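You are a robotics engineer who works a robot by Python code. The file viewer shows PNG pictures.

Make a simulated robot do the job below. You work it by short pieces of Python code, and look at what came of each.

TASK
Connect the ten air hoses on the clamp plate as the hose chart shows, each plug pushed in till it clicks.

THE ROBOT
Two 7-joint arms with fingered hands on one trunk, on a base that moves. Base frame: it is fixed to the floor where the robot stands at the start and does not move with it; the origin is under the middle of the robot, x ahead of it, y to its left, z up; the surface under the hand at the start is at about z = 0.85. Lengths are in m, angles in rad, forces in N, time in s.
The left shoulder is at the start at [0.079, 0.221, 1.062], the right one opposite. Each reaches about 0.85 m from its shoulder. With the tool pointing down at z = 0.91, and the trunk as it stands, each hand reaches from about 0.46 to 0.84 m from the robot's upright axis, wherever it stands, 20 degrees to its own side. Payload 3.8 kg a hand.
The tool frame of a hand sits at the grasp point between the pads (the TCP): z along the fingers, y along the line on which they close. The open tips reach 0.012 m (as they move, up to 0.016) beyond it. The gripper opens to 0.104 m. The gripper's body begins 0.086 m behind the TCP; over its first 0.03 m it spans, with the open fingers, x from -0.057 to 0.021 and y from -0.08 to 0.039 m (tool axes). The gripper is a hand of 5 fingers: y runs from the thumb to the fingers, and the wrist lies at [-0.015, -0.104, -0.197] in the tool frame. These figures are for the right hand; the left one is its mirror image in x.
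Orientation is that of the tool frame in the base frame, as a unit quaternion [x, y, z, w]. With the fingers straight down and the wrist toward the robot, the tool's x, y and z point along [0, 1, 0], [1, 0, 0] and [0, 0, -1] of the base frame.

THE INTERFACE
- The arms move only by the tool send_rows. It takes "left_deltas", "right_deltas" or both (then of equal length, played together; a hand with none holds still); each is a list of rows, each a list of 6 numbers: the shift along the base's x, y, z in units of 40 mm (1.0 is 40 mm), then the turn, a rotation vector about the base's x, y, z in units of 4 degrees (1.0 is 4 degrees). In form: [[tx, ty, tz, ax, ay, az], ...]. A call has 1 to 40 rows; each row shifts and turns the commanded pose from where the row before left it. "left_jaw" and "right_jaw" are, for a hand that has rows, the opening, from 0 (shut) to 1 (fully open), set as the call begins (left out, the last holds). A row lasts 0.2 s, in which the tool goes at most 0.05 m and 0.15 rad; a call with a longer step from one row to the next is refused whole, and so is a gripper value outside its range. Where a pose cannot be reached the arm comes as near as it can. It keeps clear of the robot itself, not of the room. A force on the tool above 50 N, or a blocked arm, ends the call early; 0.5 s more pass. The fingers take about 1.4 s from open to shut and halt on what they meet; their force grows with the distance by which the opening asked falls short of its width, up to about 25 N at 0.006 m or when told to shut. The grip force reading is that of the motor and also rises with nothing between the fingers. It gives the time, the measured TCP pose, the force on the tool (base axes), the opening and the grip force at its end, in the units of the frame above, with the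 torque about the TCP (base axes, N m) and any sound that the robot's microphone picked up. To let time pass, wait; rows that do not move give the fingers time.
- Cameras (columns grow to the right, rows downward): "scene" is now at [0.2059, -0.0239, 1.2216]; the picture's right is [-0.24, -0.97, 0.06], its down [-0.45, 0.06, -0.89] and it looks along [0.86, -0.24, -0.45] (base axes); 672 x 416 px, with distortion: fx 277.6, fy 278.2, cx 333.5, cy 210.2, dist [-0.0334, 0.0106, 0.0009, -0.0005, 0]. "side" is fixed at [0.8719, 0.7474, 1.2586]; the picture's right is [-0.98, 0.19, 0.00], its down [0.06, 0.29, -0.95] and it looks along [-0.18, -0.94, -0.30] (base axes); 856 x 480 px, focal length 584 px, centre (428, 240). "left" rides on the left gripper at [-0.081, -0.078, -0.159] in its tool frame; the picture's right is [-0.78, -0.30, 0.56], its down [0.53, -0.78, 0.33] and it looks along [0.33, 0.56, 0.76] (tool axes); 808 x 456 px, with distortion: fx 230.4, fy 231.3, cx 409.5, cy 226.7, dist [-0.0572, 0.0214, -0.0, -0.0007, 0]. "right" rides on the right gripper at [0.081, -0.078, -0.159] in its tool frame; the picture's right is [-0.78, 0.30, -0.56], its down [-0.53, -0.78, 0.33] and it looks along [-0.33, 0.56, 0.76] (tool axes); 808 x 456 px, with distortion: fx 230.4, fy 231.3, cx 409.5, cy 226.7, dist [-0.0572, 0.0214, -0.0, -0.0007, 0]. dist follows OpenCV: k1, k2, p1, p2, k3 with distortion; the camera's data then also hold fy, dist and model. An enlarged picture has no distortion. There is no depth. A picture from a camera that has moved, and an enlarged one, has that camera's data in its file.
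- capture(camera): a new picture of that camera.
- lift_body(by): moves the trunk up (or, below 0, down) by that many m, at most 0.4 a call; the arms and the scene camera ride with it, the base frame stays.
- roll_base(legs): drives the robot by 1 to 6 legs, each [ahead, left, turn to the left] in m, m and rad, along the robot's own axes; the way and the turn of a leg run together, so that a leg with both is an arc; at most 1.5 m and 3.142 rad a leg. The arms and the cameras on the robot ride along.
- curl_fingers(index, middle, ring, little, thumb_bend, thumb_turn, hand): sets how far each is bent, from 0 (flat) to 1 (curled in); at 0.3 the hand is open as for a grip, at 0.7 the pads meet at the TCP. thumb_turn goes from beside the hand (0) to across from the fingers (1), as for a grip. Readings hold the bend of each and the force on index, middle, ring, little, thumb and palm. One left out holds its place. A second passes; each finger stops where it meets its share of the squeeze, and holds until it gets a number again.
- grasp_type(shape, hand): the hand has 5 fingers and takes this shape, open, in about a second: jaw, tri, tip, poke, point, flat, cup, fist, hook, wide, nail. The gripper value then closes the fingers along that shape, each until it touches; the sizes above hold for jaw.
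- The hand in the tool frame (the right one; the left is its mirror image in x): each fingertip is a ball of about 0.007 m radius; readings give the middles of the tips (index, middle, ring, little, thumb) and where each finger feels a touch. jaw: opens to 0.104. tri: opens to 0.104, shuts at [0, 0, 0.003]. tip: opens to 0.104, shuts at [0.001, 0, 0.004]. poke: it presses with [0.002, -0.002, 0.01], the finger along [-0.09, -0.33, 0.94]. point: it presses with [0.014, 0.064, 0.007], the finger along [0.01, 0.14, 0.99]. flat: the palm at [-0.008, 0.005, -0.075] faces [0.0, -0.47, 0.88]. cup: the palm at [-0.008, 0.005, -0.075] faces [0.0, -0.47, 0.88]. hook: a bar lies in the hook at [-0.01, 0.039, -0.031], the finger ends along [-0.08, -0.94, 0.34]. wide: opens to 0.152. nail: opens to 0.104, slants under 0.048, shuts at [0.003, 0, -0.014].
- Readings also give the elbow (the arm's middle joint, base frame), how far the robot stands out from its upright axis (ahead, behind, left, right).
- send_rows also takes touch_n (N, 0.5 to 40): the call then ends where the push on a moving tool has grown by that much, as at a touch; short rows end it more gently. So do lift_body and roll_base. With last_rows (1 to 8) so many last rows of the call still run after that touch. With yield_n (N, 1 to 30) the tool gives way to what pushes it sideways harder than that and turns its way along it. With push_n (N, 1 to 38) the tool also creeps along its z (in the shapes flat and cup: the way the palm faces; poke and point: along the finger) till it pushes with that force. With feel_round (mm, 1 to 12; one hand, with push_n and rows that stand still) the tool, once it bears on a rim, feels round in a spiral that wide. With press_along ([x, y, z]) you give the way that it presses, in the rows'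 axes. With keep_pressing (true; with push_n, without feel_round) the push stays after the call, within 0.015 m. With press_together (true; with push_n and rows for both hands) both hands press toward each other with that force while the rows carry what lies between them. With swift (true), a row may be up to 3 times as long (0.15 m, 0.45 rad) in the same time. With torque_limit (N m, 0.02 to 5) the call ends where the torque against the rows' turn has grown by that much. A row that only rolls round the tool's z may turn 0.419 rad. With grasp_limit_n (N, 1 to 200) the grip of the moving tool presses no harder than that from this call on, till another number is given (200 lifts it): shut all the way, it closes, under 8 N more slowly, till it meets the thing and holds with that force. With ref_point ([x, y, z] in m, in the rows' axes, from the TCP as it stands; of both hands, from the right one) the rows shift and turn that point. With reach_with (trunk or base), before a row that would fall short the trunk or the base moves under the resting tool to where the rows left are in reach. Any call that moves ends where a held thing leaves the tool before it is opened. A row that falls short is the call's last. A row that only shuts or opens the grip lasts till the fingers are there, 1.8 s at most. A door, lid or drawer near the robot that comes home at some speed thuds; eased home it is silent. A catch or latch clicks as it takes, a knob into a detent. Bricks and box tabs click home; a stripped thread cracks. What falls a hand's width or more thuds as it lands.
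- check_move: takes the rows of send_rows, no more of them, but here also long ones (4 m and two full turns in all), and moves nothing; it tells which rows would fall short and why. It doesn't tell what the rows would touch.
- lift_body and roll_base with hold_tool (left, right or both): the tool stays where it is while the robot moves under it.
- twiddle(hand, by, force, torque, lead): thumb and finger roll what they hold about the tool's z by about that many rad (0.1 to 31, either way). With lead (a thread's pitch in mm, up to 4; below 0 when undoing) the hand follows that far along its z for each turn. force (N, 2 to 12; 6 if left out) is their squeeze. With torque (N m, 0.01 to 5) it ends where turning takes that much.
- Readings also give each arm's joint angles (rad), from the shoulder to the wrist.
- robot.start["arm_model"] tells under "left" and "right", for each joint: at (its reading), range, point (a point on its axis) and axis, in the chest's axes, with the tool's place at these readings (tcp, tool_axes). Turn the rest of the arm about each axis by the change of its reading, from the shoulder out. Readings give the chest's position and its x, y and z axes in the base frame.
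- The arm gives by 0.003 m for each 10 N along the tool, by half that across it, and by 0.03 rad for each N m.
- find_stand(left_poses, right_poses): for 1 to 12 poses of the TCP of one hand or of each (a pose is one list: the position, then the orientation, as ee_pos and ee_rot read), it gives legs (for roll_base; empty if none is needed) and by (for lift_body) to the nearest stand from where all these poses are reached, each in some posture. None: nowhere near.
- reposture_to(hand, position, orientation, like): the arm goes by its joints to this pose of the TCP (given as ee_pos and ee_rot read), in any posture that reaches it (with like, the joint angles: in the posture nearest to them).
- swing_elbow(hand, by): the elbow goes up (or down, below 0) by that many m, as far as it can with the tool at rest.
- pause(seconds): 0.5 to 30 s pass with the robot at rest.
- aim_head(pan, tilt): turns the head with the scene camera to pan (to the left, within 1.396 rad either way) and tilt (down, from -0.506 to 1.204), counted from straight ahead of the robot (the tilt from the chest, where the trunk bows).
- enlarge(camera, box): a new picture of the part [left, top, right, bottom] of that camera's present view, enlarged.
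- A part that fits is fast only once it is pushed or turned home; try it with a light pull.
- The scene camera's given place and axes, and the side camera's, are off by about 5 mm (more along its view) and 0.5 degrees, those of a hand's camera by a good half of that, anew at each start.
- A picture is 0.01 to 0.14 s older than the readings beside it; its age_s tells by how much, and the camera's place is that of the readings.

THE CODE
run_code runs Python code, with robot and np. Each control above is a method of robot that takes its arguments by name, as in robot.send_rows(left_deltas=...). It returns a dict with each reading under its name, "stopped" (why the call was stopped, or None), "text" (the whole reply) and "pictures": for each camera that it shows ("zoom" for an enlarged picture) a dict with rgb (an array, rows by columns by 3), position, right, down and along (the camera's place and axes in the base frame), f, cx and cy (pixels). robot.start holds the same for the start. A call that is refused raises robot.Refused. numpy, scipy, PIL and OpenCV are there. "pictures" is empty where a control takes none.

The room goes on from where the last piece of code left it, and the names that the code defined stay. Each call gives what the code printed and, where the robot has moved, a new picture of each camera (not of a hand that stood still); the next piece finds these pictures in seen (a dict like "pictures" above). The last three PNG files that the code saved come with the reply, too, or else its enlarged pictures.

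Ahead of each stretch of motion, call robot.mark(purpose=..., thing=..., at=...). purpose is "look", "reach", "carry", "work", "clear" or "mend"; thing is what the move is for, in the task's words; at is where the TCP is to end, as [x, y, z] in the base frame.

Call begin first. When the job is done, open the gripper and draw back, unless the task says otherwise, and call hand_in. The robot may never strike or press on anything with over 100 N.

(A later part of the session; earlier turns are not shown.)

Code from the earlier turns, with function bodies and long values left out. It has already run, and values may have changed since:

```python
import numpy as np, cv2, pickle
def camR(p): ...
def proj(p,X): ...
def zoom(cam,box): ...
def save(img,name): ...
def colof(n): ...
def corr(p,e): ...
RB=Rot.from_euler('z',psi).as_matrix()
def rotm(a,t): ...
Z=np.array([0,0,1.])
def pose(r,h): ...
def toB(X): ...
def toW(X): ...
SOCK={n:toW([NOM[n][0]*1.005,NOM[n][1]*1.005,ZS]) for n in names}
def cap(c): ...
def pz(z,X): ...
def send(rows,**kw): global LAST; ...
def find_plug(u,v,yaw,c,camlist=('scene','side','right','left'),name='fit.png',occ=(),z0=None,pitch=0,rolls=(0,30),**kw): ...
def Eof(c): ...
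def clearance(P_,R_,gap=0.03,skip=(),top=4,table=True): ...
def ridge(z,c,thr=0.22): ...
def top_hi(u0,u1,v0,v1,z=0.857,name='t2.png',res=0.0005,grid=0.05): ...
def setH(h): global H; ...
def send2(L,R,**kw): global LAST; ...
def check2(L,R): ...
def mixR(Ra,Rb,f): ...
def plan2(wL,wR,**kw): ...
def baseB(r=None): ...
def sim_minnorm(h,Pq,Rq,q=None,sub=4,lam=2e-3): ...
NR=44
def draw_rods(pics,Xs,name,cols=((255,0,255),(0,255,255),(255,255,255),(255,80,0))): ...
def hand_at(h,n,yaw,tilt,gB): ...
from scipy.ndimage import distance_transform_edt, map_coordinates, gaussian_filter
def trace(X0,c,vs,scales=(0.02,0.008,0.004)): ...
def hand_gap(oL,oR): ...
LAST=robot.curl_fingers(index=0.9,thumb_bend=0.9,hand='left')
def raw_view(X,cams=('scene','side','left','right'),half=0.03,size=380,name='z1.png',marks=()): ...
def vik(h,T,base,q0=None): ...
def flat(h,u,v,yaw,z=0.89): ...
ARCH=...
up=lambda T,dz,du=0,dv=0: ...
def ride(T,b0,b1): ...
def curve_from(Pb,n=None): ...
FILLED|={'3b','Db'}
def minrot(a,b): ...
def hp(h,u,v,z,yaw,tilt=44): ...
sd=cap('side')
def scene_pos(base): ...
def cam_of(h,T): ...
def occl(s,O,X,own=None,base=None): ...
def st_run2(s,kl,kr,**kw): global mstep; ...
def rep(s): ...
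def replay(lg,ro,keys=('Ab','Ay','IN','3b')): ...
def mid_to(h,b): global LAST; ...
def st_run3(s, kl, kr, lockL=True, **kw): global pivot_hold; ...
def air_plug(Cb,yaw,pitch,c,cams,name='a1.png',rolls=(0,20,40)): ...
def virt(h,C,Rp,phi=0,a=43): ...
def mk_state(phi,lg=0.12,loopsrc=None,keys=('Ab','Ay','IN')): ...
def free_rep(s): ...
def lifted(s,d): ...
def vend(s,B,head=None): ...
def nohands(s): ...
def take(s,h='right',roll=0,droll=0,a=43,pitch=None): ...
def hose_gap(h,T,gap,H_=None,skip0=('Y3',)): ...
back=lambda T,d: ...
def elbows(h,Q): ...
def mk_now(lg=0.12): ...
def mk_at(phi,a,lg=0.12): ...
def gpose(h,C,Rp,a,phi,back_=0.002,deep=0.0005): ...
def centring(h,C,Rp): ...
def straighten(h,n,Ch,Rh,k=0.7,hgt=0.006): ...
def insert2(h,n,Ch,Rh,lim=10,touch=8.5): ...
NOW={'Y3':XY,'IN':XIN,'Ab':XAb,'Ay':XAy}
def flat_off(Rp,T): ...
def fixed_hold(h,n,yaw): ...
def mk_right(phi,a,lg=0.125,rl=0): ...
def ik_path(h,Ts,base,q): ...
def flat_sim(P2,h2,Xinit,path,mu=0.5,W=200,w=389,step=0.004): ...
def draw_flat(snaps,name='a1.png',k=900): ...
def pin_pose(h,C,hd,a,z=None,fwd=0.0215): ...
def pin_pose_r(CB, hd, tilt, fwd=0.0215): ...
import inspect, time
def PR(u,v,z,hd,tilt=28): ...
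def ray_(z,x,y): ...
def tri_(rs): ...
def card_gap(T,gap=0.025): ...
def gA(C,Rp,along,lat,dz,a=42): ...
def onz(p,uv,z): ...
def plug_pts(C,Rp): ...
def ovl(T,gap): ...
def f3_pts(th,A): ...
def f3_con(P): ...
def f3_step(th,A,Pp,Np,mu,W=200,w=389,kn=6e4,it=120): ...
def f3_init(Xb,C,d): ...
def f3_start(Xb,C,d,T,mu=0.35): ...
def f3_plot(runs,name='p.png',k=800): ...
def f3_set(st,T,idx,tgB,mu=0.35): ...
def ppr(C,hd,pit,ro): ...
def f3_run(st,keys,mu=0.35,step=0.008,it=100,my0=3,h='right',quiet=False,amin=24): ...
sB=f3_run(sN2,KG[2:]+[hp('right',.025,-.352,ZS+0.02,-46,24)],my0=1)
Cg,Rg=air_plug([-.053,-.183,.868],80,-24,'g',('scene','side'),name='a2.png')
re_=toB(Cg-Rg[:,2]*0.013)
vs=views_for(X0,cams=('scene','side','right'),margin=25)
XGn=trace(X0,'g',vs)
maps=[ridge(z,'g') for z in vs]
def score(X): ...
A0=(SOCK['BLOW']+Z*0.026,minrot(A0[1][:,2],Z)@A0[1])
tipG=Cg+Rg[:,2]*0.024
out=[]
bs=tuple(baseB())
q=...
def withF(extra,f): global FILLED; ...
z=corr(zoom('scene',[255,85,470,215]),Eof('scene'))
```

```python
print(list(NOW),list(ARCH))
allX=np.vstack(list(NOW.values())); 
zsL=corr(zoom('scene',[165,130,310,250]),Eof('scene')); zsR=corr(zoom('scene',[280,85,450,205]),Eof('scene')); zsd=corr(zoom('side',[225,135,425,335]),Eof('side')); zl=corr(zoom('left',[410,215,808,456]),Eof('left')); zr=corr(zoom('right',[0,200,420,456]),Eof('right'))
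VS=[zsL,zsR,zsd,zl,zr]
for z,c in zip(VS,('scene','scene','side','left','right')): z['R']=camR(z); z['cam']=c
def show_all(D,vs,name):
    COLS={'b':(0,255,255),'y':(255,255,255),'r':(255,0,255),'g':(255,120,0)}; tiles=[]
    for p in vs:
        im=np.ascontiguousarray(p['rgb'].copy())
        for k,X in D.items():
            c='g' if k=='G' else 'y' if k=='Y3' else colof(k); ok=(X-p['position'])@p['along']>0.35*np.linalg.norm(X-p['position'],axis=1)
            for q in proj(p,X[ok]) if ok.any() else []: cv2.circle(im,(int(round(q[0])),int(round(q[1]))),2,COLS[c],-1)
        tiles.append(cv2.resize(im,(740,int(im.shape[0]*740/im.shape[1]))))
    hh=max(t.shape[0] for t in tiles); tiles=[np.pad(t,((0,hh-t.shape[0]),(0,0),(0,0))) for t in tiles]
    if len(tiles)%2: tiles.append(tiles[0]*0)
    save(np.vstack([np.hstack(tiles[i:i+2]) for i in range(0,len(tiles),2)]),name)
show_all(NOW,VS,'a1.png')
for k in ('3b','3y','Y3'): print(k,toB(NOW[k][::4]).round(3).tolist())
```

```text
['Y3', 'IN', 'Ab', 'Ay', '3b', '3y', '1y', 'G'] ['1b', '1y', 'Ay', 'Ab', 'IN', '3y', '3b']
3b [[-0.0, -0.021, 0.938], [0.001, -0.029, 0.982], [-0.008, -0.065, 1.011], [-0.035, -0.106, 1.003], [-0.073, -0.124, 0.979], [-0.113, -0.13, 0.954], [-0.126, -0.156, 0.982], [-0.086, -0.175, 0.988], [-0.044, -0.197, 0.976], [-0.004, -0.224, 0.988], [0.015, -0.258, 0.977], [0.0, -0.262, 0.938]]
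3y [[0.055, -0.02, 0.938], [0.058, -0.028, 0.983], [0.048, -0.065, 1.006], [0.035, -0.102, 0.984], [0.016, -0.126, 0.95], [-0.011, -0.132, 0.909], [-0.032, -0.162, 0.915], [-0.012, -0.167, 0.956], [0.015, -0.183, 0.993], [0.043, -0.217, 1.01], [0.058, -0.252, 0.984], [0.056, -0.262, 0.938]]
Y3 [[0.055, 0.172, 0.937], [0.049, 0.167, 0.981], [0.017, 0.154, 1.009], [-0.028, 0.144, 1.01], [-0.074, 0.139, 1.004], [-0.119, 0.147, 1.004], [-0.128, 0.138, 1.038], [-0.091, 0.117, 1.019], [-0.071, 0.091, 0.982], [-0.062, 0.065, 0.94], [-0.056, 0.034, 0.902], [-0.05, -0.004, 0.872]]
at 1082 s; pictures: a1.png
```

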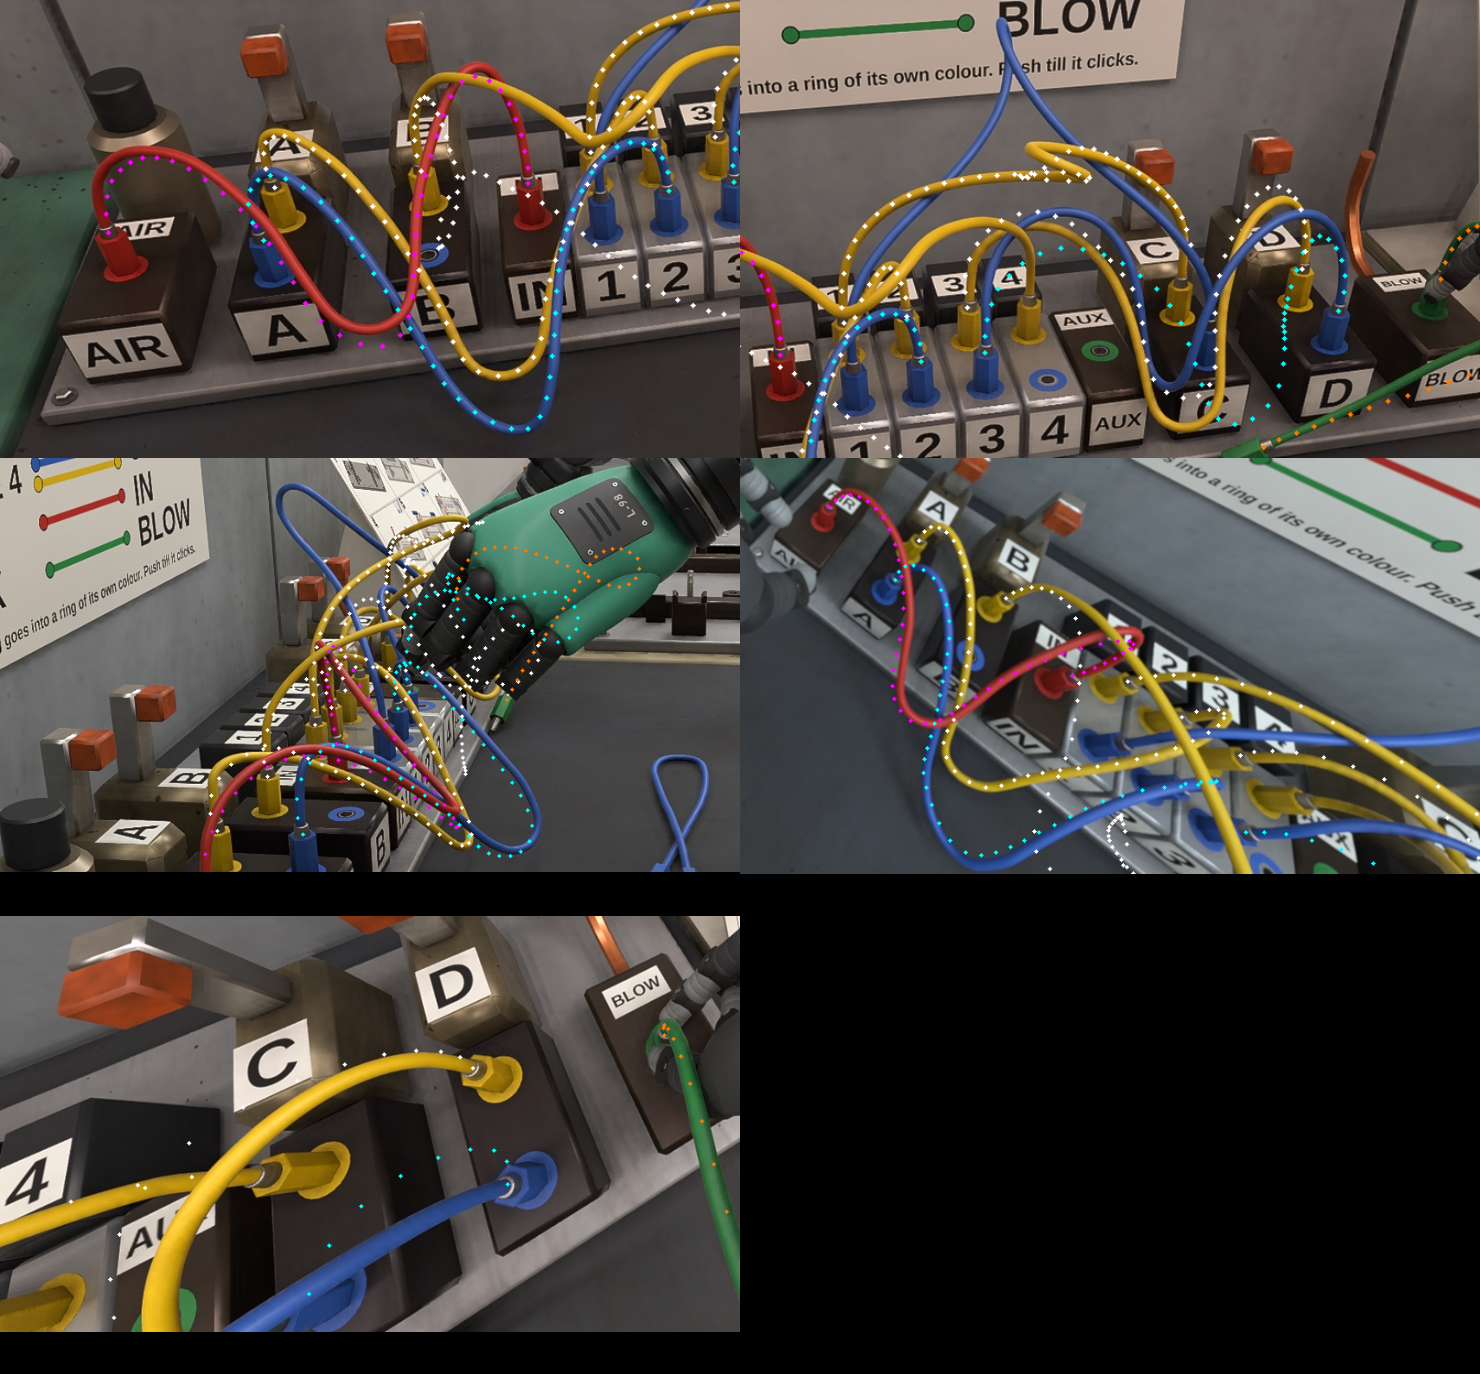

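```python
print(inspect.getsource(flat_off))
NOW['3b']=curve_from([(0,-.021,.938),(0,-.03,.98),(0,-.065,1.008),(0,-.105,.995),(-.008,-.128,.96),(-.015,-.137,.925),(-.02,-.158,.918),(-.025,-.17,.95),(-.025,-.19,.99),(-.015,-.225,1.01),(0,-.255,.985),(0,-.262,.938)],NR+1)
NOW['3b']=trace(NOW['3b'],'b',[zsR,zsd,zl,zr]); NOW['3y']=trace(NOW['3y'],'y',[zsR,zsd,zl,zr]); NOW['IN']=trace(NOW['IN'],'r',[zsL,zsd,zl])
NOW['Y3']=curve_from([(.055,.172,.937),(.05,.168,.98),(.02,.15,1.03),(-.03,.125,1.055),(-.08,.10,1.06),(-.11,.07,1.06),(-.09,.04,1.06),(-.04,.015,1.06),(.01,-.02,1.04),(.048,-.055,.985),(.055,-.063,.937)],NR+1)
NOW['Y3']=trace(NOW['Y3'],'y',[zsL,zsR,zsd,zl])
show_all(NOW,VS,'a1.png')
for k in ('3b','3y','Y3'): print(k,toB(NOW[k][::4]).round(3).tolist())
setH('left')
for phi in (7,22,37,52,67):
    for a in (35,45,55):
        T=gpose('left',Cg,Rg,a,phi,0.003,0.0); print(phi,a,'flat',np.round(flat_off('left',T[1],Rg) if flat_off.__code__.co_argcount==3 else flat_off(T[1],Rg) if flat_off.__code__.co_argcount==2 else 0),clearance(*T,gap=0.021,top=3),hose_gap('left',T,0.021,{k:NOW[k] for k in('3b','3y')}))
```

```text
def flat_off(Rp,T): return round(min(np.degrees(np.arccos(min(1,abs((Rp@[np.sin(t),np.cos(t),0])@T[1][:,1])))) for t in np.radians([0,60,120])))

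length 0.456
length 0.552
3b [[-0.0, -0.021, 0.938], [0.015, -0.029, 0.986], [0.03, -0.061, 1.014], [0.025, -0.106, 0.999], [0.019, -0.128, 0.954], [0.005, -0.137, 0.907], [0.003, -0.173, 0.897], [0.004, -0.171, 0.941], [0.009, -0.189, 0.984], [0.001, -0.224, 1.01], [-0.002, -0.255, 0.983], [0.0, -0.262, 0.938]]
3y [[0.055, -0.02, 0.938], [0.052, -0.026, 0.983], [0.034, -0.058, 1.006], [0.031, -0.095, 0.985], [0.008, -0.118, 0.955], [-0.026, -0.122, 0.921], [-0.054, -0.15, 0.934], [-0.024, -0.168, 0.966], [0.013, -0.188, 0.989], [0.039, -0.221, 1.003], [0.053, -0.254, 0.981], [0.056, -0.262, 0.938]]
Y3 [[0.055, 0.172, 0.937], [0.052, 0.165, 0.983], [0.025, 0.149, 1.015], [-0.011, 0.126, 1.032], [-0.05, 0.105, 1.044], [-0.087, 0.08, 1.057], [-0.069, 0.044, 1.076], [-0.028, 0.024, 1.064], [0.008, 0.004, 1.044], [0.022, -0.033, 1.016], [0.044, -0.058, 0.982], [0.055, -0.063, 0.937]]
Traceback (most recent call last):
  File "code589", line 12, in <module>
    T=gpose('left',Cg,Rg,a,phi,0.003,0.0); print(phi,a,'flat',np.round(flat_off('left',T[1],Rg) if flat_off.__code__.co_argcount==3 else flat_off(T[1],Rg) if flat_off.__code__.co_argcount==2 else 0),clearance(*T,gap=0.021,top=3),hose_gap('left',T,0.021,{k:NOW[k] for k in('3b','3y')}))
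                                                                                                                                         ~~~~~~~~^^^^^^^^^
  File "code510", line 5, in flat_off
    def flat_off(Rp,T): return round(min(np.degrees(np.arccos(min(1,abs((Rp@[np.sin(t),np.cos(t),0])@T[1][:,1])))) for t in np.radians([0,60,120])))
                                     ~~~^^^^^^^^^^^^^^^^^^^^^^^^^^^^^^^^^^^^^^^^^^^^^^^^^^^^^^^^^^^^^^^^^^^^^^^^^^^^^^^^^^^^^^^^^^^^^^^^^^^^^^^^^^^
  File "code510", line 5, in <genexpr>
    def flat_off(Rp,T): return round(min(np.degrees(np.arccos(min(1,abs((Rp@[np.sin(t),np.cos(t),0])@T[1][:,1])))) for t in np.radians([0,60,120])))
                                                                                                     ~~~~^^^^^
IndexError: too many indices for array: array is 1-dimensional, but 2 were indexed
at 1082 s; pictures: a1.png
```

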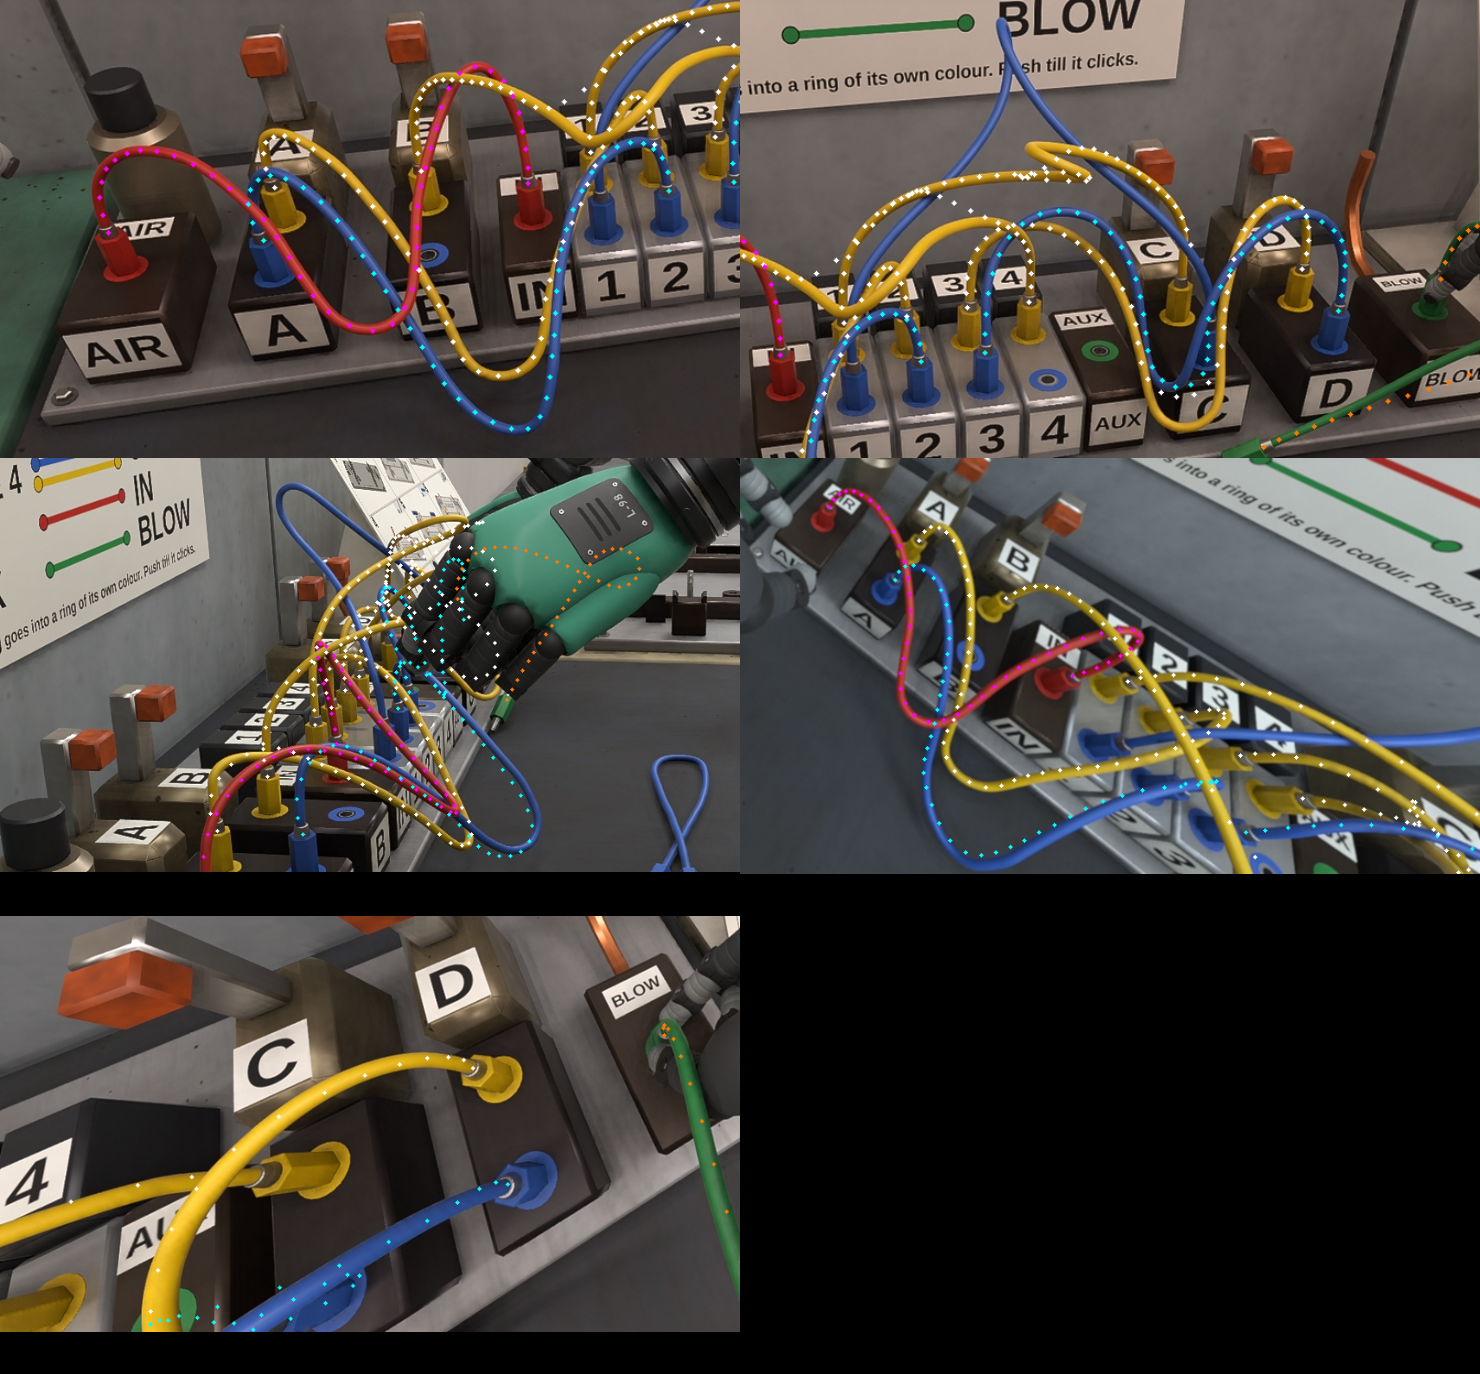

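```python
setH('left')
for phi in (7,22,37,52,67):
    for a in (35,45,58):
        T=gpose('left',Cg,Rg,a,phi,0.003,0.0); print(phi,a,'flat',flat_off(Rg,T),clearance(*T,gap=0.021,top=3),hose_gap('left',T,0.021,{k:NOW[k] for k in('3y',)}))
```

```text
7 35 flat 18 [(-0.0043, 'C', 'mid2'), (0.0015, 'plate', 'idxT'), (0.0104, 'D', 'idx2')] {'3y': (-1, 'Llit')}
7 45 flat 18 [(-0.0102, 'C', 'mid2'), (0.0015, 'plate', 'idxT'), (0.0104, 'plugCb', 'ring2')] {'3y': (-10, 'Llit')}
7 58 flat 18 [(-0.0139, 'C', 'mid2'), (0.0014, 'plate', 'idxT'), (0.0035, 'plugCb', 'mid2')] {'3y': (-7, 'Llit')}
22 35 flat 27 [(-0.0031, 'C', 'mid2'), (0.0052, 'plate', 'idxT'), (0.0066, 'table', 'thT')] {'3y': (-2, 'Llit')}
22 45 flat 27 [(-0.0036, 'C', 'mid2'), (0.0052, 'plate', 'idxT'), (0.0066, 'table', 'thT')] {'3y': (-11, 'Llit')}
22 58 flat 27 [(-0.0048, 'C', 'mid2'), (0.0052, 'plate', 'idxT'), (0.0065, 'table', 'thT')] {'3y': (-12, 'Lring')}
37 35 flat 12 [(0.003, 'table', 'thT'), (0.0031, 'C', 'idx1'), (0.0085, 'plate', 'idxT')] {'3y': (6, 'Llit')}
37 45 flat 12 [(0.003, 'table', 'thT'), (0.0037, 'C', 'idx1'), (0.0085, 'plate', 'idxT')] {'3y': (3, 'Llit')}
37 58 flat 12 [(0.003, 'table', 'thT'), (0.0038, 'C', 'idxT'), (0.0085, 'plate', 'idxT')] {'3y': (-5, 'Lring')}
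52 35 flat 3 [(0.0001, 'table', 'thT'), (0.0063, 'C', 'idxT'), (0.0076, 'table', 'th1')] {'3y': (19, 'Lring')}
52 45 flat 3 [(0.0001, 'table', 'thT'), (0.0062, 'C', 'idxT'), (0.008, 'table', 'th1')] {'3y': (15, 'Lring')}
52 58 flat 3 [(-0.0, 'table', 'thT'), (0.0062, 'C', 'idxT'), (0.0078, 'table', 'th1')] {'3y': (10, 'Lmid')}
67 35 flat 18 [(-0.0021, 'table', 'thT'), (0.0028, 'table', 'th1'), (0.0096, 'C', 'idxT')] {'3y': (25, 'Lmid')}
67 45 flat 18 [(-0.0021, 'table', 'thT'), (0.0026, 'table', 'th1'), (0.0096, 'C', 'idxT')] {'3y': (22, 'Lmid')}
67 58 flat 18 [(-0.0022, 'table', 'thT'), (0.0017, 'table', 'th1'), (0.0095, 'C', 'idxT')] {'3y': (18, 'Lmid')}
at 1082 s; pictures: none, as the robot has not moved
```

```python
TGp=gpose('left',Cg,Rg,45,48,0.004,0.0); print('wrist',toB(TGp[0]+TGp[1]@[0.015,-0.104,-0.197]).round(3),'cam',toB(cam_of('left',TGp)[0]).round(3),hose_gap('left',TGp,0.021,{'G':NOW['G'][:-5]}))
q0=np.array(LAST['left_joint angles'])
for base in ((-.68,-.2,0),(-.68,-.3,0),(-.68,-.3,10),(-.68,-.4,0),(-.68,-.4,10)):
    print(base)
    for nm,T in (('pickG',TGp),('AUX',hand_at('left','AUX',-90,30,[0,0,.03])),('AUX43',hand_at('left','AUX',-90,42,[0,0,.017])),('pick2',flat('left',-.241,.15,96,z=.86)),('4b',hand_at('left','4b',-112,30,[0,0,.03])),('4b43',hand_at('left','4b',-112,42,[0,0,.017])),('Bb',hand_at('left','Bb',-80,30,[0,0,.03]))):
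        q,er,mg,el=vik('left',T,base,q0); print('   ',nm,round(float(er),3),round(float(mg),2),q.round(2),el.round(2))
```

```text
wrist [-0.255 -0.227  0.962] cam [-0.188 -0.309  0.948] {'G': (20, 'Lcam')}
(-0.68, -0.2, 0)
    pickG 0.0 0.52 [ 0.7   0.12 -0.97  1.47 -0.71 -1.26  1.32] [-0.46  0.03  0.94]
    AUX 0.0 0.28 [ 1.25 -0.12 -0.77  0.77 -0.17 -1.71  2.23] [-0.37 -0.04  1.07]
    AUX43 0.0 0.31 [ 1.05 -0.09 -0.7   0.99 -0.43 -1.63  2.33] [-0.39 -0.03  1.02]
    pick2 0.0 0.26 [ 0.25  0.76 -0.51  2.15 -0.27 -1.75  0.36] [-0.58  0.21  0.96]
    4b 0.0 0.16 [ 1.33 -0.23 -0.59  0.51 -0.33 -1.84  2.46] [-0.36 -0.06  1.1 ]
    4b43 0.0 0.19 [ 1.12 -0.2  -0.57  0.76 -0.57 -1.82  2.55] [-0.38 -0.05  1.04]
    Bb 0.0 0.51 [ 0.82  0.36 -0.2   1.39 -0.18 -1.5   1.58] [-0.43  0.12  0.98]
(-0.68, -0.3, 0)
    pickG 0.0 0.72 [ 0.54  0.32 -0.77  1.67 -0.65 -1.12  1.22] [-0.5  -0.01  0.93]
    AUX 0.0 0.3 [ 1.08  0.05 -0.54  1.05 -0.32 -1.7   2.02] [-0.38 -0.08  1.03]
    AUX43 0.0 0.44 [ 0.89  0.05 -0.48  1.22 -0.5  -1.57  2.13] [-0.41 -0.08  0.98]
    pick2 0.0 0.4 [ 0.14  1.13 -0.38  2.12  0.01 -1.51  0.53] [-0.61  0.18  1.04]
    4b 0.0 0.15 [ 1.12 -0.06 -0.36  0.88 -0.56 -1.85  2.21] [-0.37 -0.11  1.04]
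    4b43 0.0 0.26 [ 0.95 -0.06 -0.36  1.05 -0.73 -1.75  2.32] [-0.4  -0.11  1.  ]
    Bb 0.0 0.65 [ 0.85  0.47 -0.08  1.25 -0.07 -1.35  1.44] [-0.44  0.05  1.  ]
(-0.68, -0.3, 10)
    pickG 0.0 0.59 [ 0.71  0.19 -0.97  1.5  -0.61 -1.08  1.27] [-0.5  -0.01  0.94]
    AUX 0.0 0.27 [ 1.31 -0.14 -0.86  0.67 -0.05 -1.55  2.15] [-0.39 -0.09  1.09]
    AUX43 0.0 0.33 [ 1.1  -0.07 -0.77  0.94 -0.3  -1.49  2.27] [-0.42 -0.07  1.03]
    pick2 0.0 0.51 [ 0.44  0.86 -0.6   1.98 -0.09 -1.5   0.33] [-0.62  0.15  0.99]
    4b 0.002 0.08 [ 1.48 -0.32 -0.62  0.19 -0.26 -1.58  2.39] [-0.39 -0.14  1.14]
    4b43 0.0 0.21 [ 1.19 -0.19 -0.68  0.68 -0.43 -1.67  2.5 ] [-0.41 -0.1   1.06]
    Bb 0.0 0.75 [ 1.08  0.36 -0.39  1.   -0.   -1.26  1.53] [-0.45  0.06  1.04]
(-0.68, -0.4, 0)
    pickG 0.0 0.74 [ 0.41  0.5  -0.57  1.77 -0.53 -0.95  1.15] [-0.53 -0.06  0.93]
    AUX 0.0 0.39 [ 0.99  0.17 -0.35  1.16 -0.35 -1.61  1.84] [-0.4  -0.14  1.01]
    AUX43 0.0 0.55 [ 0.81  0.17 -0.29  1.32 -0.47 -1.45  1.97] [-0.43 -0.14  0.97]
    pick2 0.0 0.54 [-0.19  1.02  0.11  1.98  0.04 -1.24  0.27] [-0.65  0.07  1.02]
    4b 0.0 0.26 [ 1.05  0.05 -0.17  0.99 -0.64 -1.75  2.03] [-0.38 -0.17  1.02]
    4b43 0.0 0.38 [ 0.88  0.05 -0.18  1.16 -0.75 -1.63  2.17] [-0.41 -0.17  0.98]
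    Bb 0.0 0.85 [ 0.96  0.57 -0.01  0.97  0.01 -1.16  1.28] [-0.43 -0.02  1.03]
(-0.68, -0.4, 10)
    pickG 0.0 0.78 [ 0.61  0.38 -0.79  1.61 -0.51 -0.92  1.17] [-0.54 -0.06  0.94]
    AUX 0.0 0.45 [ 1.22  0.05 -0.69  0.84 -0.13 -1.51  1.98] [-0.41 -0.13  1.06]
    AUX43 0.0 0.48 [ 1.02  0.08 -0.6   1.06 -0.32 -1.39  2.1 ] [-0.43 -0.13  1.01]
    pick2 0.0 0.66 [ 0.38  1.03 -0.48  1.85  0.07 -1.25  0.3 ] [-0.65  0.08  1.03]
    4b 0.0 0.33 [ 1.32 -0.07 -0.55  0.55 -0.32 -1.63  2.22] [-0.39 -0.16  1.09]
    4b43 0.0 0.37 [ 1.09 -0.03 -0.5   0.85 -0.53 -1.58  2.33] [-0.42 -0.15  1.03]
    Bb 0.0 0.58 [ 1.25  0.39 -0.29  0.61  0.03 -1.01  1.33] [-0.44 -0.03  1.08]
at 1082 s; pictures: none, as the robot has not moved
```

```python
baseN=(-.68,-.33,0); rng=np.random.default_rng(0)
class S_: pass
HOS={k:NOW[k] for k in ('3b','3y','1y','Y3','Ab','Ay','IN')}; HOS['1b']=ARCH['1b']
def mkS(TL,TR):
    s=S_(); s.T={'left':TL,'right':TR}; s.gap={'left':0.012,'right':0.022}; s.extra=[]; s.rods={k:{'X':X} for k,X in HOS.items()}; return s
TA=hand_at('left','AUX',-90,28,[0,0,0.038]); T4=hand_at('left','4b',-112,28,[0,0,0.038]); XA=SOCK['AUX']+Z*0.008; X4=SOCK['4b']+Z*0.008
for nm,TL,X in (('AUX',TA,XA),('4b',T4,X4)):
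    s=mkS(TL,pose(LAST,'right')); print(nm,'side',occl(s,sd['position'],X),[(v,occl(s,scene_pos((-.68,v,0)),X)) for v in (-.1,-.2,-.3,-.4)])
    # map of camera places
    for z in (0.97,1.02,1.08):
        print(' z',z)
        for u in (0.08,0.04,0.0,-0.04,-0.08,-0.14):
            s.T['right']=(toW([0,-1,2]),np.eye(3)); print('  u %.2f'%u,[(min(occl(s,toW([u,v,z]),X)[0][0],30),min(occl(s,toW([u,v,z]),X)[1][0],30)) for v in (-.28,-.34,-.42)])
```

```text
AUX side ((4, 'plug'), (-2, '3b')) [(-0.1, ((9, ''), (1, '3y'))), (-0.2, ((9, ''), (5, '3y'))), (-0.3, ((9, ''), (-1, '3y'))), (-0.4, ((9, ''), (2, '3y')))]
 z 0.97
  u 0.08 [(6, 9), (9, 6), (2, 3)]
  u 0.04 [(9, 9), (9, 9), (9, 9)]
  u 0.00 [(9, 8), (9, 9), (9, 9)]
  u -0.04 [(-7, -3), (0, 0), (4, 5)]
  u -0.08 [(9, -1), (-3, -1), (-6, -2)]
  u -0.14 [(9, 6), (9, 1), (1, -3)]
 z 1.02
  u 0.08 [(9, 9), (9, 9), (9, 1)]
  u 0.04 [(9, 9), (9, 9), (9, 9)]
  u 0.00 [(9, 5), (9, 7), (9, 9)]
  u -0.04 [(9, -2), (8, 0), (8, 5)]
  u -0.08 [(9, 1), (5, -2), (-2, -3)]
  u -0.14 [(9, 5), (9, 2), (4, -2)]
 z 1.08
  u 0.08 [(8, 9), (9, 9), (9, -4)]
  u 0.04 [(6, 9), (9, 9), (9, 9)]
  u 0.00 [(6, 2), (9, 5), (9, 7)]
  u -0.04 [(8, -3), (9, 0), (9, -2)]
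  u -0.08 [(9, 2), (9, -3), (9, -2)]
  u -0.14 [(9, 7), (9, 2), (9, -2)]
4b side ((3, 'plug'), (9, '')) [(-0.1, ((9, ''), (9, ''))), (-0.2, ((9, ''), (9, ''))), (-0.3, ((9, ''), (9, ''))), (-0.4, ((9, ''), (9, '')))]
 z 0.97
  u 0.08 [(9, 9), (9, -7), (9, 1)]
  u 0.04 [(9, -2), (9, -1), (8, 1)]
  u 0.00 [(1, -5), (-8, -6), (-3, -4)]
  u -0.04 [(9, -3), (9, 2), (8, 5)]
  u -0.08 [(9, 5), (9, -1), (9, -1)]
  u -0.14 [(9, 3), (9, 5), (9, 0)]
 z 1.02
  u 0.08 [(9, 4), (9, 0), (9, -2)]
  u 0.04 [(9, 4), (9, 4), (9, 5)]
  u 0.00 [(9, -4), (9, -4), (8, -4)]
  u -0.04 [(9, -5), (9, 0), (9, -1)]
  u -0.08 [(9, 6), (9, 3), (9, 0)]
  u -0.14 [(9, 9), (9, 2), (9, 6)]
 z 1.08
  u 0.08 [(9, -1), (9, -3), (9, 0)]
  u 0.04 [(9, -2), (9, -4), (9, 3)]
  u 0.00 [(9, 5), (9, -3), (9, -2)]
  u -0.04 [(9, 9), (9, 8), (9, 1)]
  u -0.08 [(9, 9), (9, 9), (9, -4)]
  u -0.14 [(9, 9), (9, 9), (9, 4)]
at 1082 s; pictures: none, as the robot has not moved
```

```python
TR0=pose(LAST,'right'); TL0=pose(LAST,'left'); setH('right')
b1=back(TR0,0.022); wR=[b1,up(b1,0.018,-0.008,-0.03),up(b1,0.07,-0.03,-0.05),up(b1,0.135,-0.10,-0.03),hp('right',-.24,-.27,1.10,-40,36)]
wL=[up(TL0,0,-0.04,-0.01),hp('left',-.235,.26,1.06,-62,46)]
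L,R,o=plan2(wL,wR,vmax=0.03); check2(L,R)
setH('right')
for P_,R_ in zip(o[1][1],o[1][2]): print(toB(P_).round(3),hose_gap('right',(P_,R_),0.023,{'G':NOW['G'][2:]}),clearance(P_,R_,0.023,top=1),card_gap((P_,R_)))
```

```text
16 rows: ['left hand would fall short: row 7, 8, 9, 10, 11, 12, 13, 14, 15 (row 7: joint 4 at its end (1 is at the shoulder); short by 0.006 m and 0.0 rad; the last pose is in reach with the trunk moved by 0.15 m; with reach_with the robot looks for a place from which the rows are in reach)']
[ 0.019 -0.361  0.949] {'G': (-2, 'Rth')} [(0.003, 'plugBLOW', 'thT')] (0.063, 'Ridx')
[ 0.014 -0.378  0.963] {'G': (8, 'Rth')} [(0.0166, 'plugBLOW', 'thT')] (0.066, 'Ridx')
[ 0.006 -0.4    0.98 ] {'G': (28, 'Rth')} [(0.0412, 'plugBLOW', 'thT')] (0.073, 'Ridx')
[-0.003 -0.412  1.005] {'G': (42, 'Rth')} [(0.0701, 'plugBLOW', 'thT')] (0.093, 'Ridx')
[-0.017 -0.416  1.031] {'G': (56, 'Rth')} [(0.0954, 'card2', 'idxT')] (0.118, 'Ridx')
[-0.034 -0.412  1.055] {'G': (70, 'Rth')} [(0.1172, 'noz', 'idxT')] (0.145, 'Ridx')
[-0.054 -0.406  1.075] {'G': (86, 'Rth')} [(0.1398, 'noz', 'idxT')] (0.173, 'Ridx')
[-0.078 -0.398  1.089] {'G': (99, 'Rth')} [(0.1606, 'plugBLOW', 'idxT')] (0.202, 'Ridx')
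[-0.105 -0.386  1.094] {'G': (92, 'Rth')} [(0.1757, 'plugBLOW', 'idxT')] (0.228, 'Ridx')
[-0.129 -0.37   1.097] {'G': (88, 'Rth')} [(0.1911, 'plugBLOW', 'idxT')] (0.253, 'Ridx')
[-0.153 -0.352  1.099] {'G': (88, 'Ridx')} [(0.2074, 'fixblock', 'lit2')] (0.277, 'Ridx')
[-0.175 -0.333  1.101] {'G': (89, 'Ridx')} [(0.215, 'fixblock', 'lit2')] (0.301, 'Ridx')
[-0.197 -0.313  1.102] {'G': (98, 'Ridx')} [(0.2243, 'fixblock', 'lit2')] (0.325, 'Ridx')
[-0.219 -0.293  1.102] {'G': (113, 'Ridx')} [(0.2346, 'fixblock', 'lit2')] (0.349, 'Ridx')
[-0.234 -0.279  1.103] {'G': (126, 'Ridx')} [(0.2426, 'fixblock', 'lit2')] (0.366, 'Ridx')
[-0.241 -0.272  1.103] {'G': (134, 'Ridx')} [(0.2433, 'table', 'idxT')] (0.375, 'Ridx')
at 1082 s; pictures: scene, side
```

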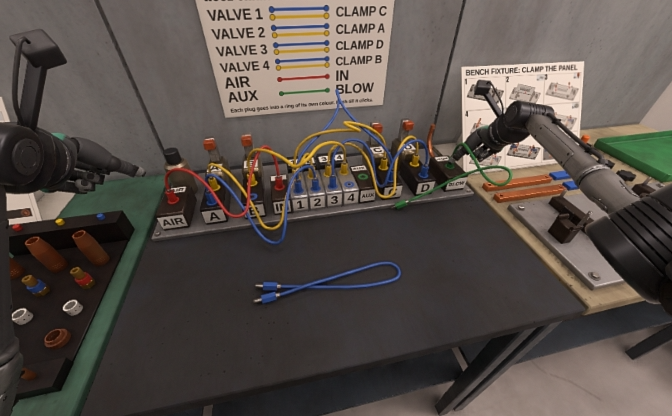

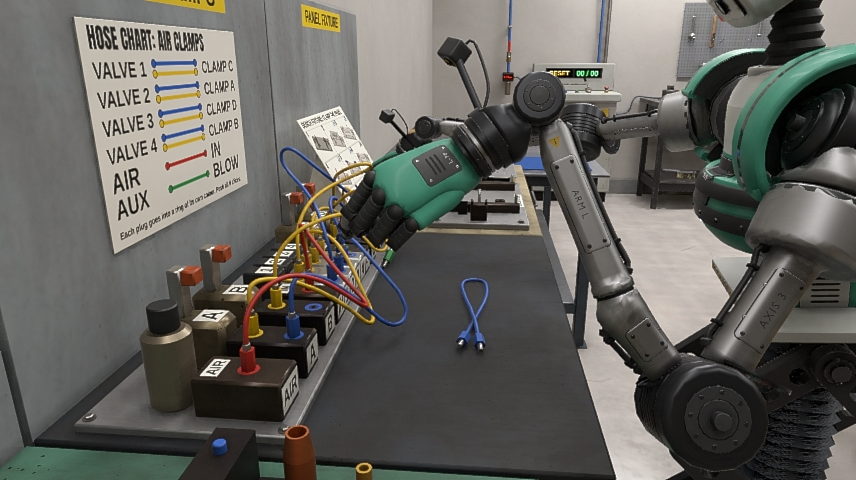

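```python
bs=tuple(baseB())
for (du,dv,dz) in ((-.15,0.0,.08),(-.15,-.04,.08),(-.14,0.0,.05),(-.13,0.02,.08),(-.16,-.02,.04)):
    Tf=up(TGp,dz,du,dv); q,er,mg,el=vik('left',Tf,baseN); Tn_=ride(Tf,baseN,bs)
    gaps=[min(min(hose_gap('left',ride(Tf,baseN,tuple(np.array(bs)*(1-k)+np.array(baseN)*k)),0.022,{kk:NOW[kk] for kk in ('Ab','Ay','IN','Y3','G','3y')}).values())) if False else min(v[0] for v in hose_gap('left',ride(Tf,baseN,tuple(np.array(bs)*(1-k)+np.array(baseN)*k)),0.022,{kk:NOW[kk] for kk in ('Ab','Ay','IN','Y3','G','3y')}).values()) for k in np.linspace(0,1,10)]
    print((du,dv,dz),toB(Tf[0]).round(3),'now',toB(Tn_[0]).round(3),round(float(er),3),round(float(mg),2),q.round(2),el.round(2),gaps)
```

```text
(-0.15, 0.0, 0.08) [-0.204 -0.19   0.952] now [-0.182  0.183  0.952] 0.0 0.14 [ 0.11  0.39 -0.61  2.37 -0.72 -1.32  0.91] [-0.61 -0.01  0.9 ] [79, 76, 69, 81, 107, 133, 143, 128, 123, 117]
(-0.15, -0.04, 0.08) [-0.204 -0.23   0.952] now [-0.188  0.143  0.952] 0.0 0.21 [ 0.17  0.29 -0.71  2.3  -0.82 -1.37  0.9 ] [-0.6  -0.05  0.89] [79, 71, 82, 107, 132, 144, 128, 122, 116, 93]
(-0.14, 0.0, 0.05) [-0.194 -0.19   0.922] now [-0.172  0.181  0.922] 0.0 0.23 [ 0.1   0.41 -0.62  2.29 -0.75 -1.25  0.99] [-0.61 -0.01  0.9 ] [63, 51, 43, 62, 94, 130, 131, 115, 111, 105]
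(-0.13, 0.02, 0.08) [-0.184 -0.17   0.952] now [-0.159  0.2    0.952] 0.0 0.18 [ 0.15  0.45 -0.55  2.34 -0.63 -1.29  0.92] [-0.6   0.    0.91] [56, 67, 54, 57, 81, 108, 134, 118, 106, 107]
(-0.16, -0.02, 0.04) [-0.214 -0.21   0.912] now [-0.195  0.165  0.912] 0.0 0.22 [ 0.06  0.38 -0.68  2.29 -0.85 -1.27  1.02] [-0.63 -0.02  0.89] [74, 58, 63, 86, 119, 153, 140, 131, 130, 112]
at 1082 s; pictures: none, as the robot has not moved
```

```python
TLw=ride(up(TGp,0.075,-0.145,-0.025),baseN,bs)
wL=[(toW([-.15,.28,1.04]),mixR(TL0[1],TLw[1],0.35)),TLw]
L,R,o=plan2(wL,wR,vmax=0.03); ok=check2(L,R)
print([min(v[0] for v in hose_gap('left',(P_,R_),0.022,{kk:NOW[kk] for kk in ('Ab','Ay','IN','Y3')}).values()) for P_,R_ in zip(o[0][1],o[0][2])],hand_gap(o[0],o[1]))
print(sim_minnorm('left',o[0][1],o[0][2])[::3].round(2))
if ok:
    robot.mark(purpose='clear',thing='green hose plug in BLOW',at=wR[-1][0].tolist())
    setH('right'); send([[0]*6]*2,jaw=0.22,grasp_limit_n=200)
    send2(L[:4],R[:4],touch_n=7)
    raw_view(SOCK['BLOW']+Z*0.04,half=0.07,size=500,cams=('scene','right'))
```

```text
16 rows: ['every row is in reach']
[121, 120, 117, 113, 106, 98, 90, 85, 81, 80, 81, 79] 0.301
[[ 0.48  0.43  0.02  2.34  0.07 -1.79  1.41]
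 [ 0.34  0.53 -0.18  2.46 -0.08 -1.7   1.35]
 [ 0.33  0.62 -0.48  2.47 -0.32 -1.61  1.28]
 [ 0.39  0.59 -0.8   2.36 -0.56 -1.55  1.18]]
t 1083.9 stop: None | tcpB [ 0.0233 -0.356   0.9377] F [-0.8  0.2 -0.6] gap 0.0236 ff [0.0, 0.0, 0.1, 0.0, 0.1, 0.1] q [ 1.37  0.53 -0.84  0.55  1.08 -0.9   0.74] []
t 1088.1 stop: None []
   L [-0.1405  0.2999  1.0563] F [ 0.6 -0.9  1.1] gap 0.0245 ff [0.0, 0.0, 0.0, 0.0, 0.1, 0.0] q [ 0.38  0.49 -0.09  2.44 -0.01 -1.73  1.36] elb [-0.48  0.45  0.93]
   R [-0.0037 -0.4118  1.0063] F [ 0.9 -0.2  0.4] gap 0.0229 ff [0.0, 0.0, 0.0, 0.0, 0.0, 0.0] q [ 1.46  0.62 -0.78  0.55  1.1  -1.04  0.64] elb [-0.45 -0.3   1.14]
at 1088 s; pictures: scene, right, left, side, z1.png
```

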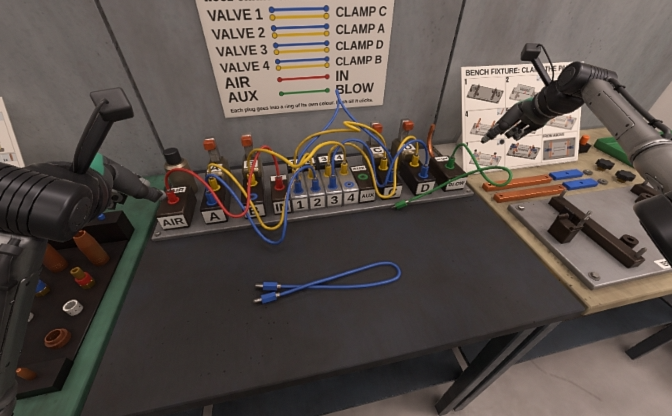

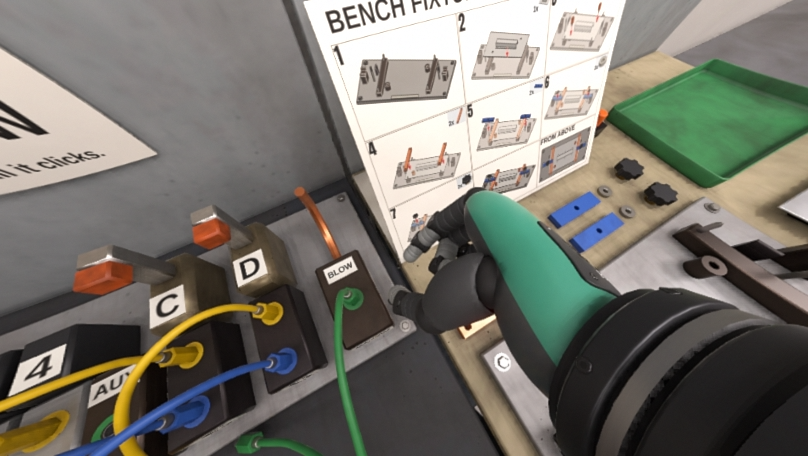

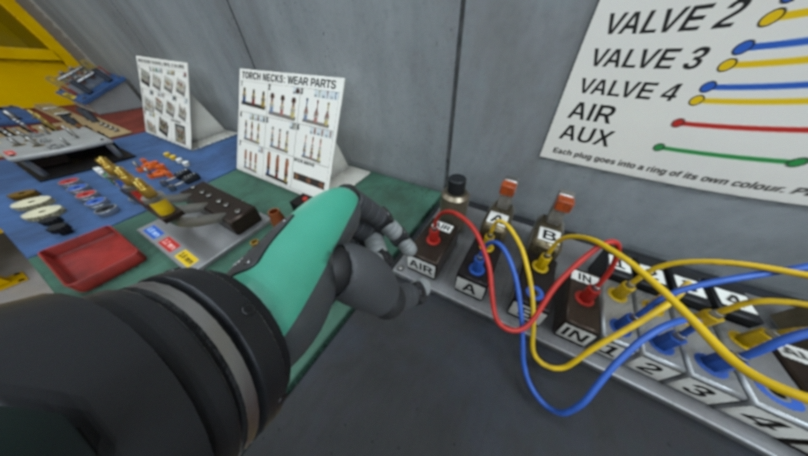

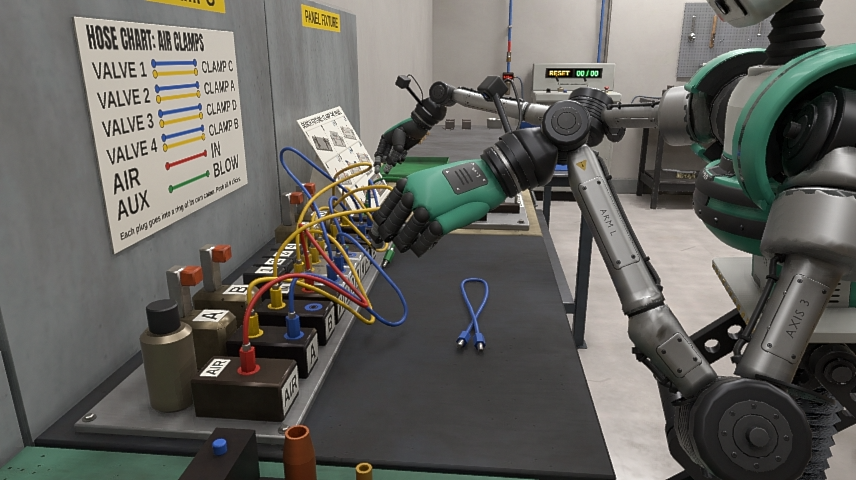

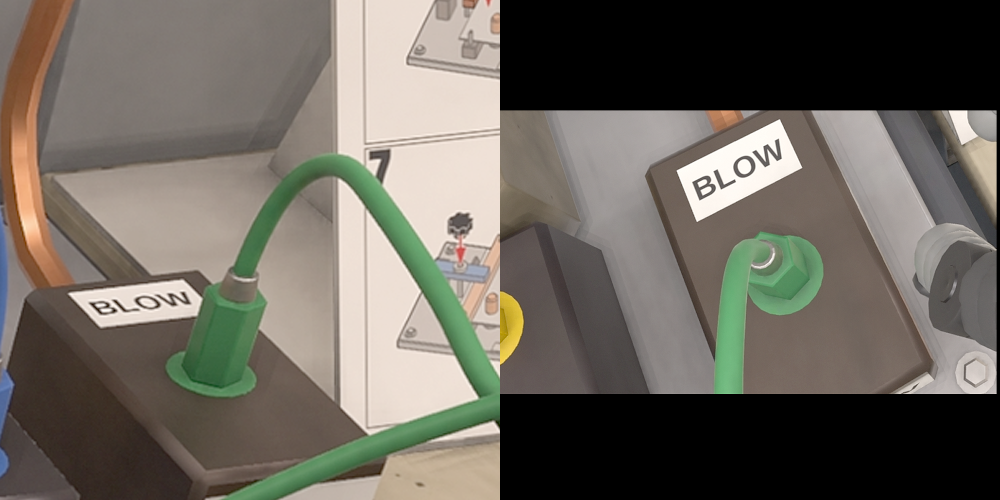

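```python
def mkv(c,box):
    z=corr(zoom(c,box),Eof(c)); z['R']=camR(z); z['cam']=c; return z
VK=[mkv('left',[480,180,808,456]),mkv('right',[0,250,420,456])]
send2(L[4:],R[4:])
VK+=[mkv('scene',[165,130,310,250]),mkv('scene',[280,85,450,205]),mkv('scene',[390,130,530,220]),mkv('side',[225,135,425,335]),mkv('side',[320,140,500,280]),mkv('right',[0,100,520,456]),mkv('left',[380,60,808,400])]
show_all(NOW,VK[-4:],'a1.png')
```

```text
t 1090.9 stop: None []
   L [-0.1815  0.1565  0.9475] F [ 0.2  0.2 -0.1] gap 0.0245 ff [0.1, 0.1, 0.1, 0.1, 0.1, 0.1] q [ 0.41  0.55 -0.88  2.31 -0.63 -1.54  1.13] elb [-0.48  0.45  0.93]
   R [-0.2413 -0.2747  1.1044] F [-0.4 -0.7  0. ] gap 0.0229 ff [0.0, 0.0, 0.1, 0.0, 0.0, 0.1] q [ 1.    1.73 -0.66  2.2   1.39 -0.91  1.4 ] elb [-0.72 -0.39  1.21]
at 1091 s; pictures: scene, right, left, side, a1.png
```

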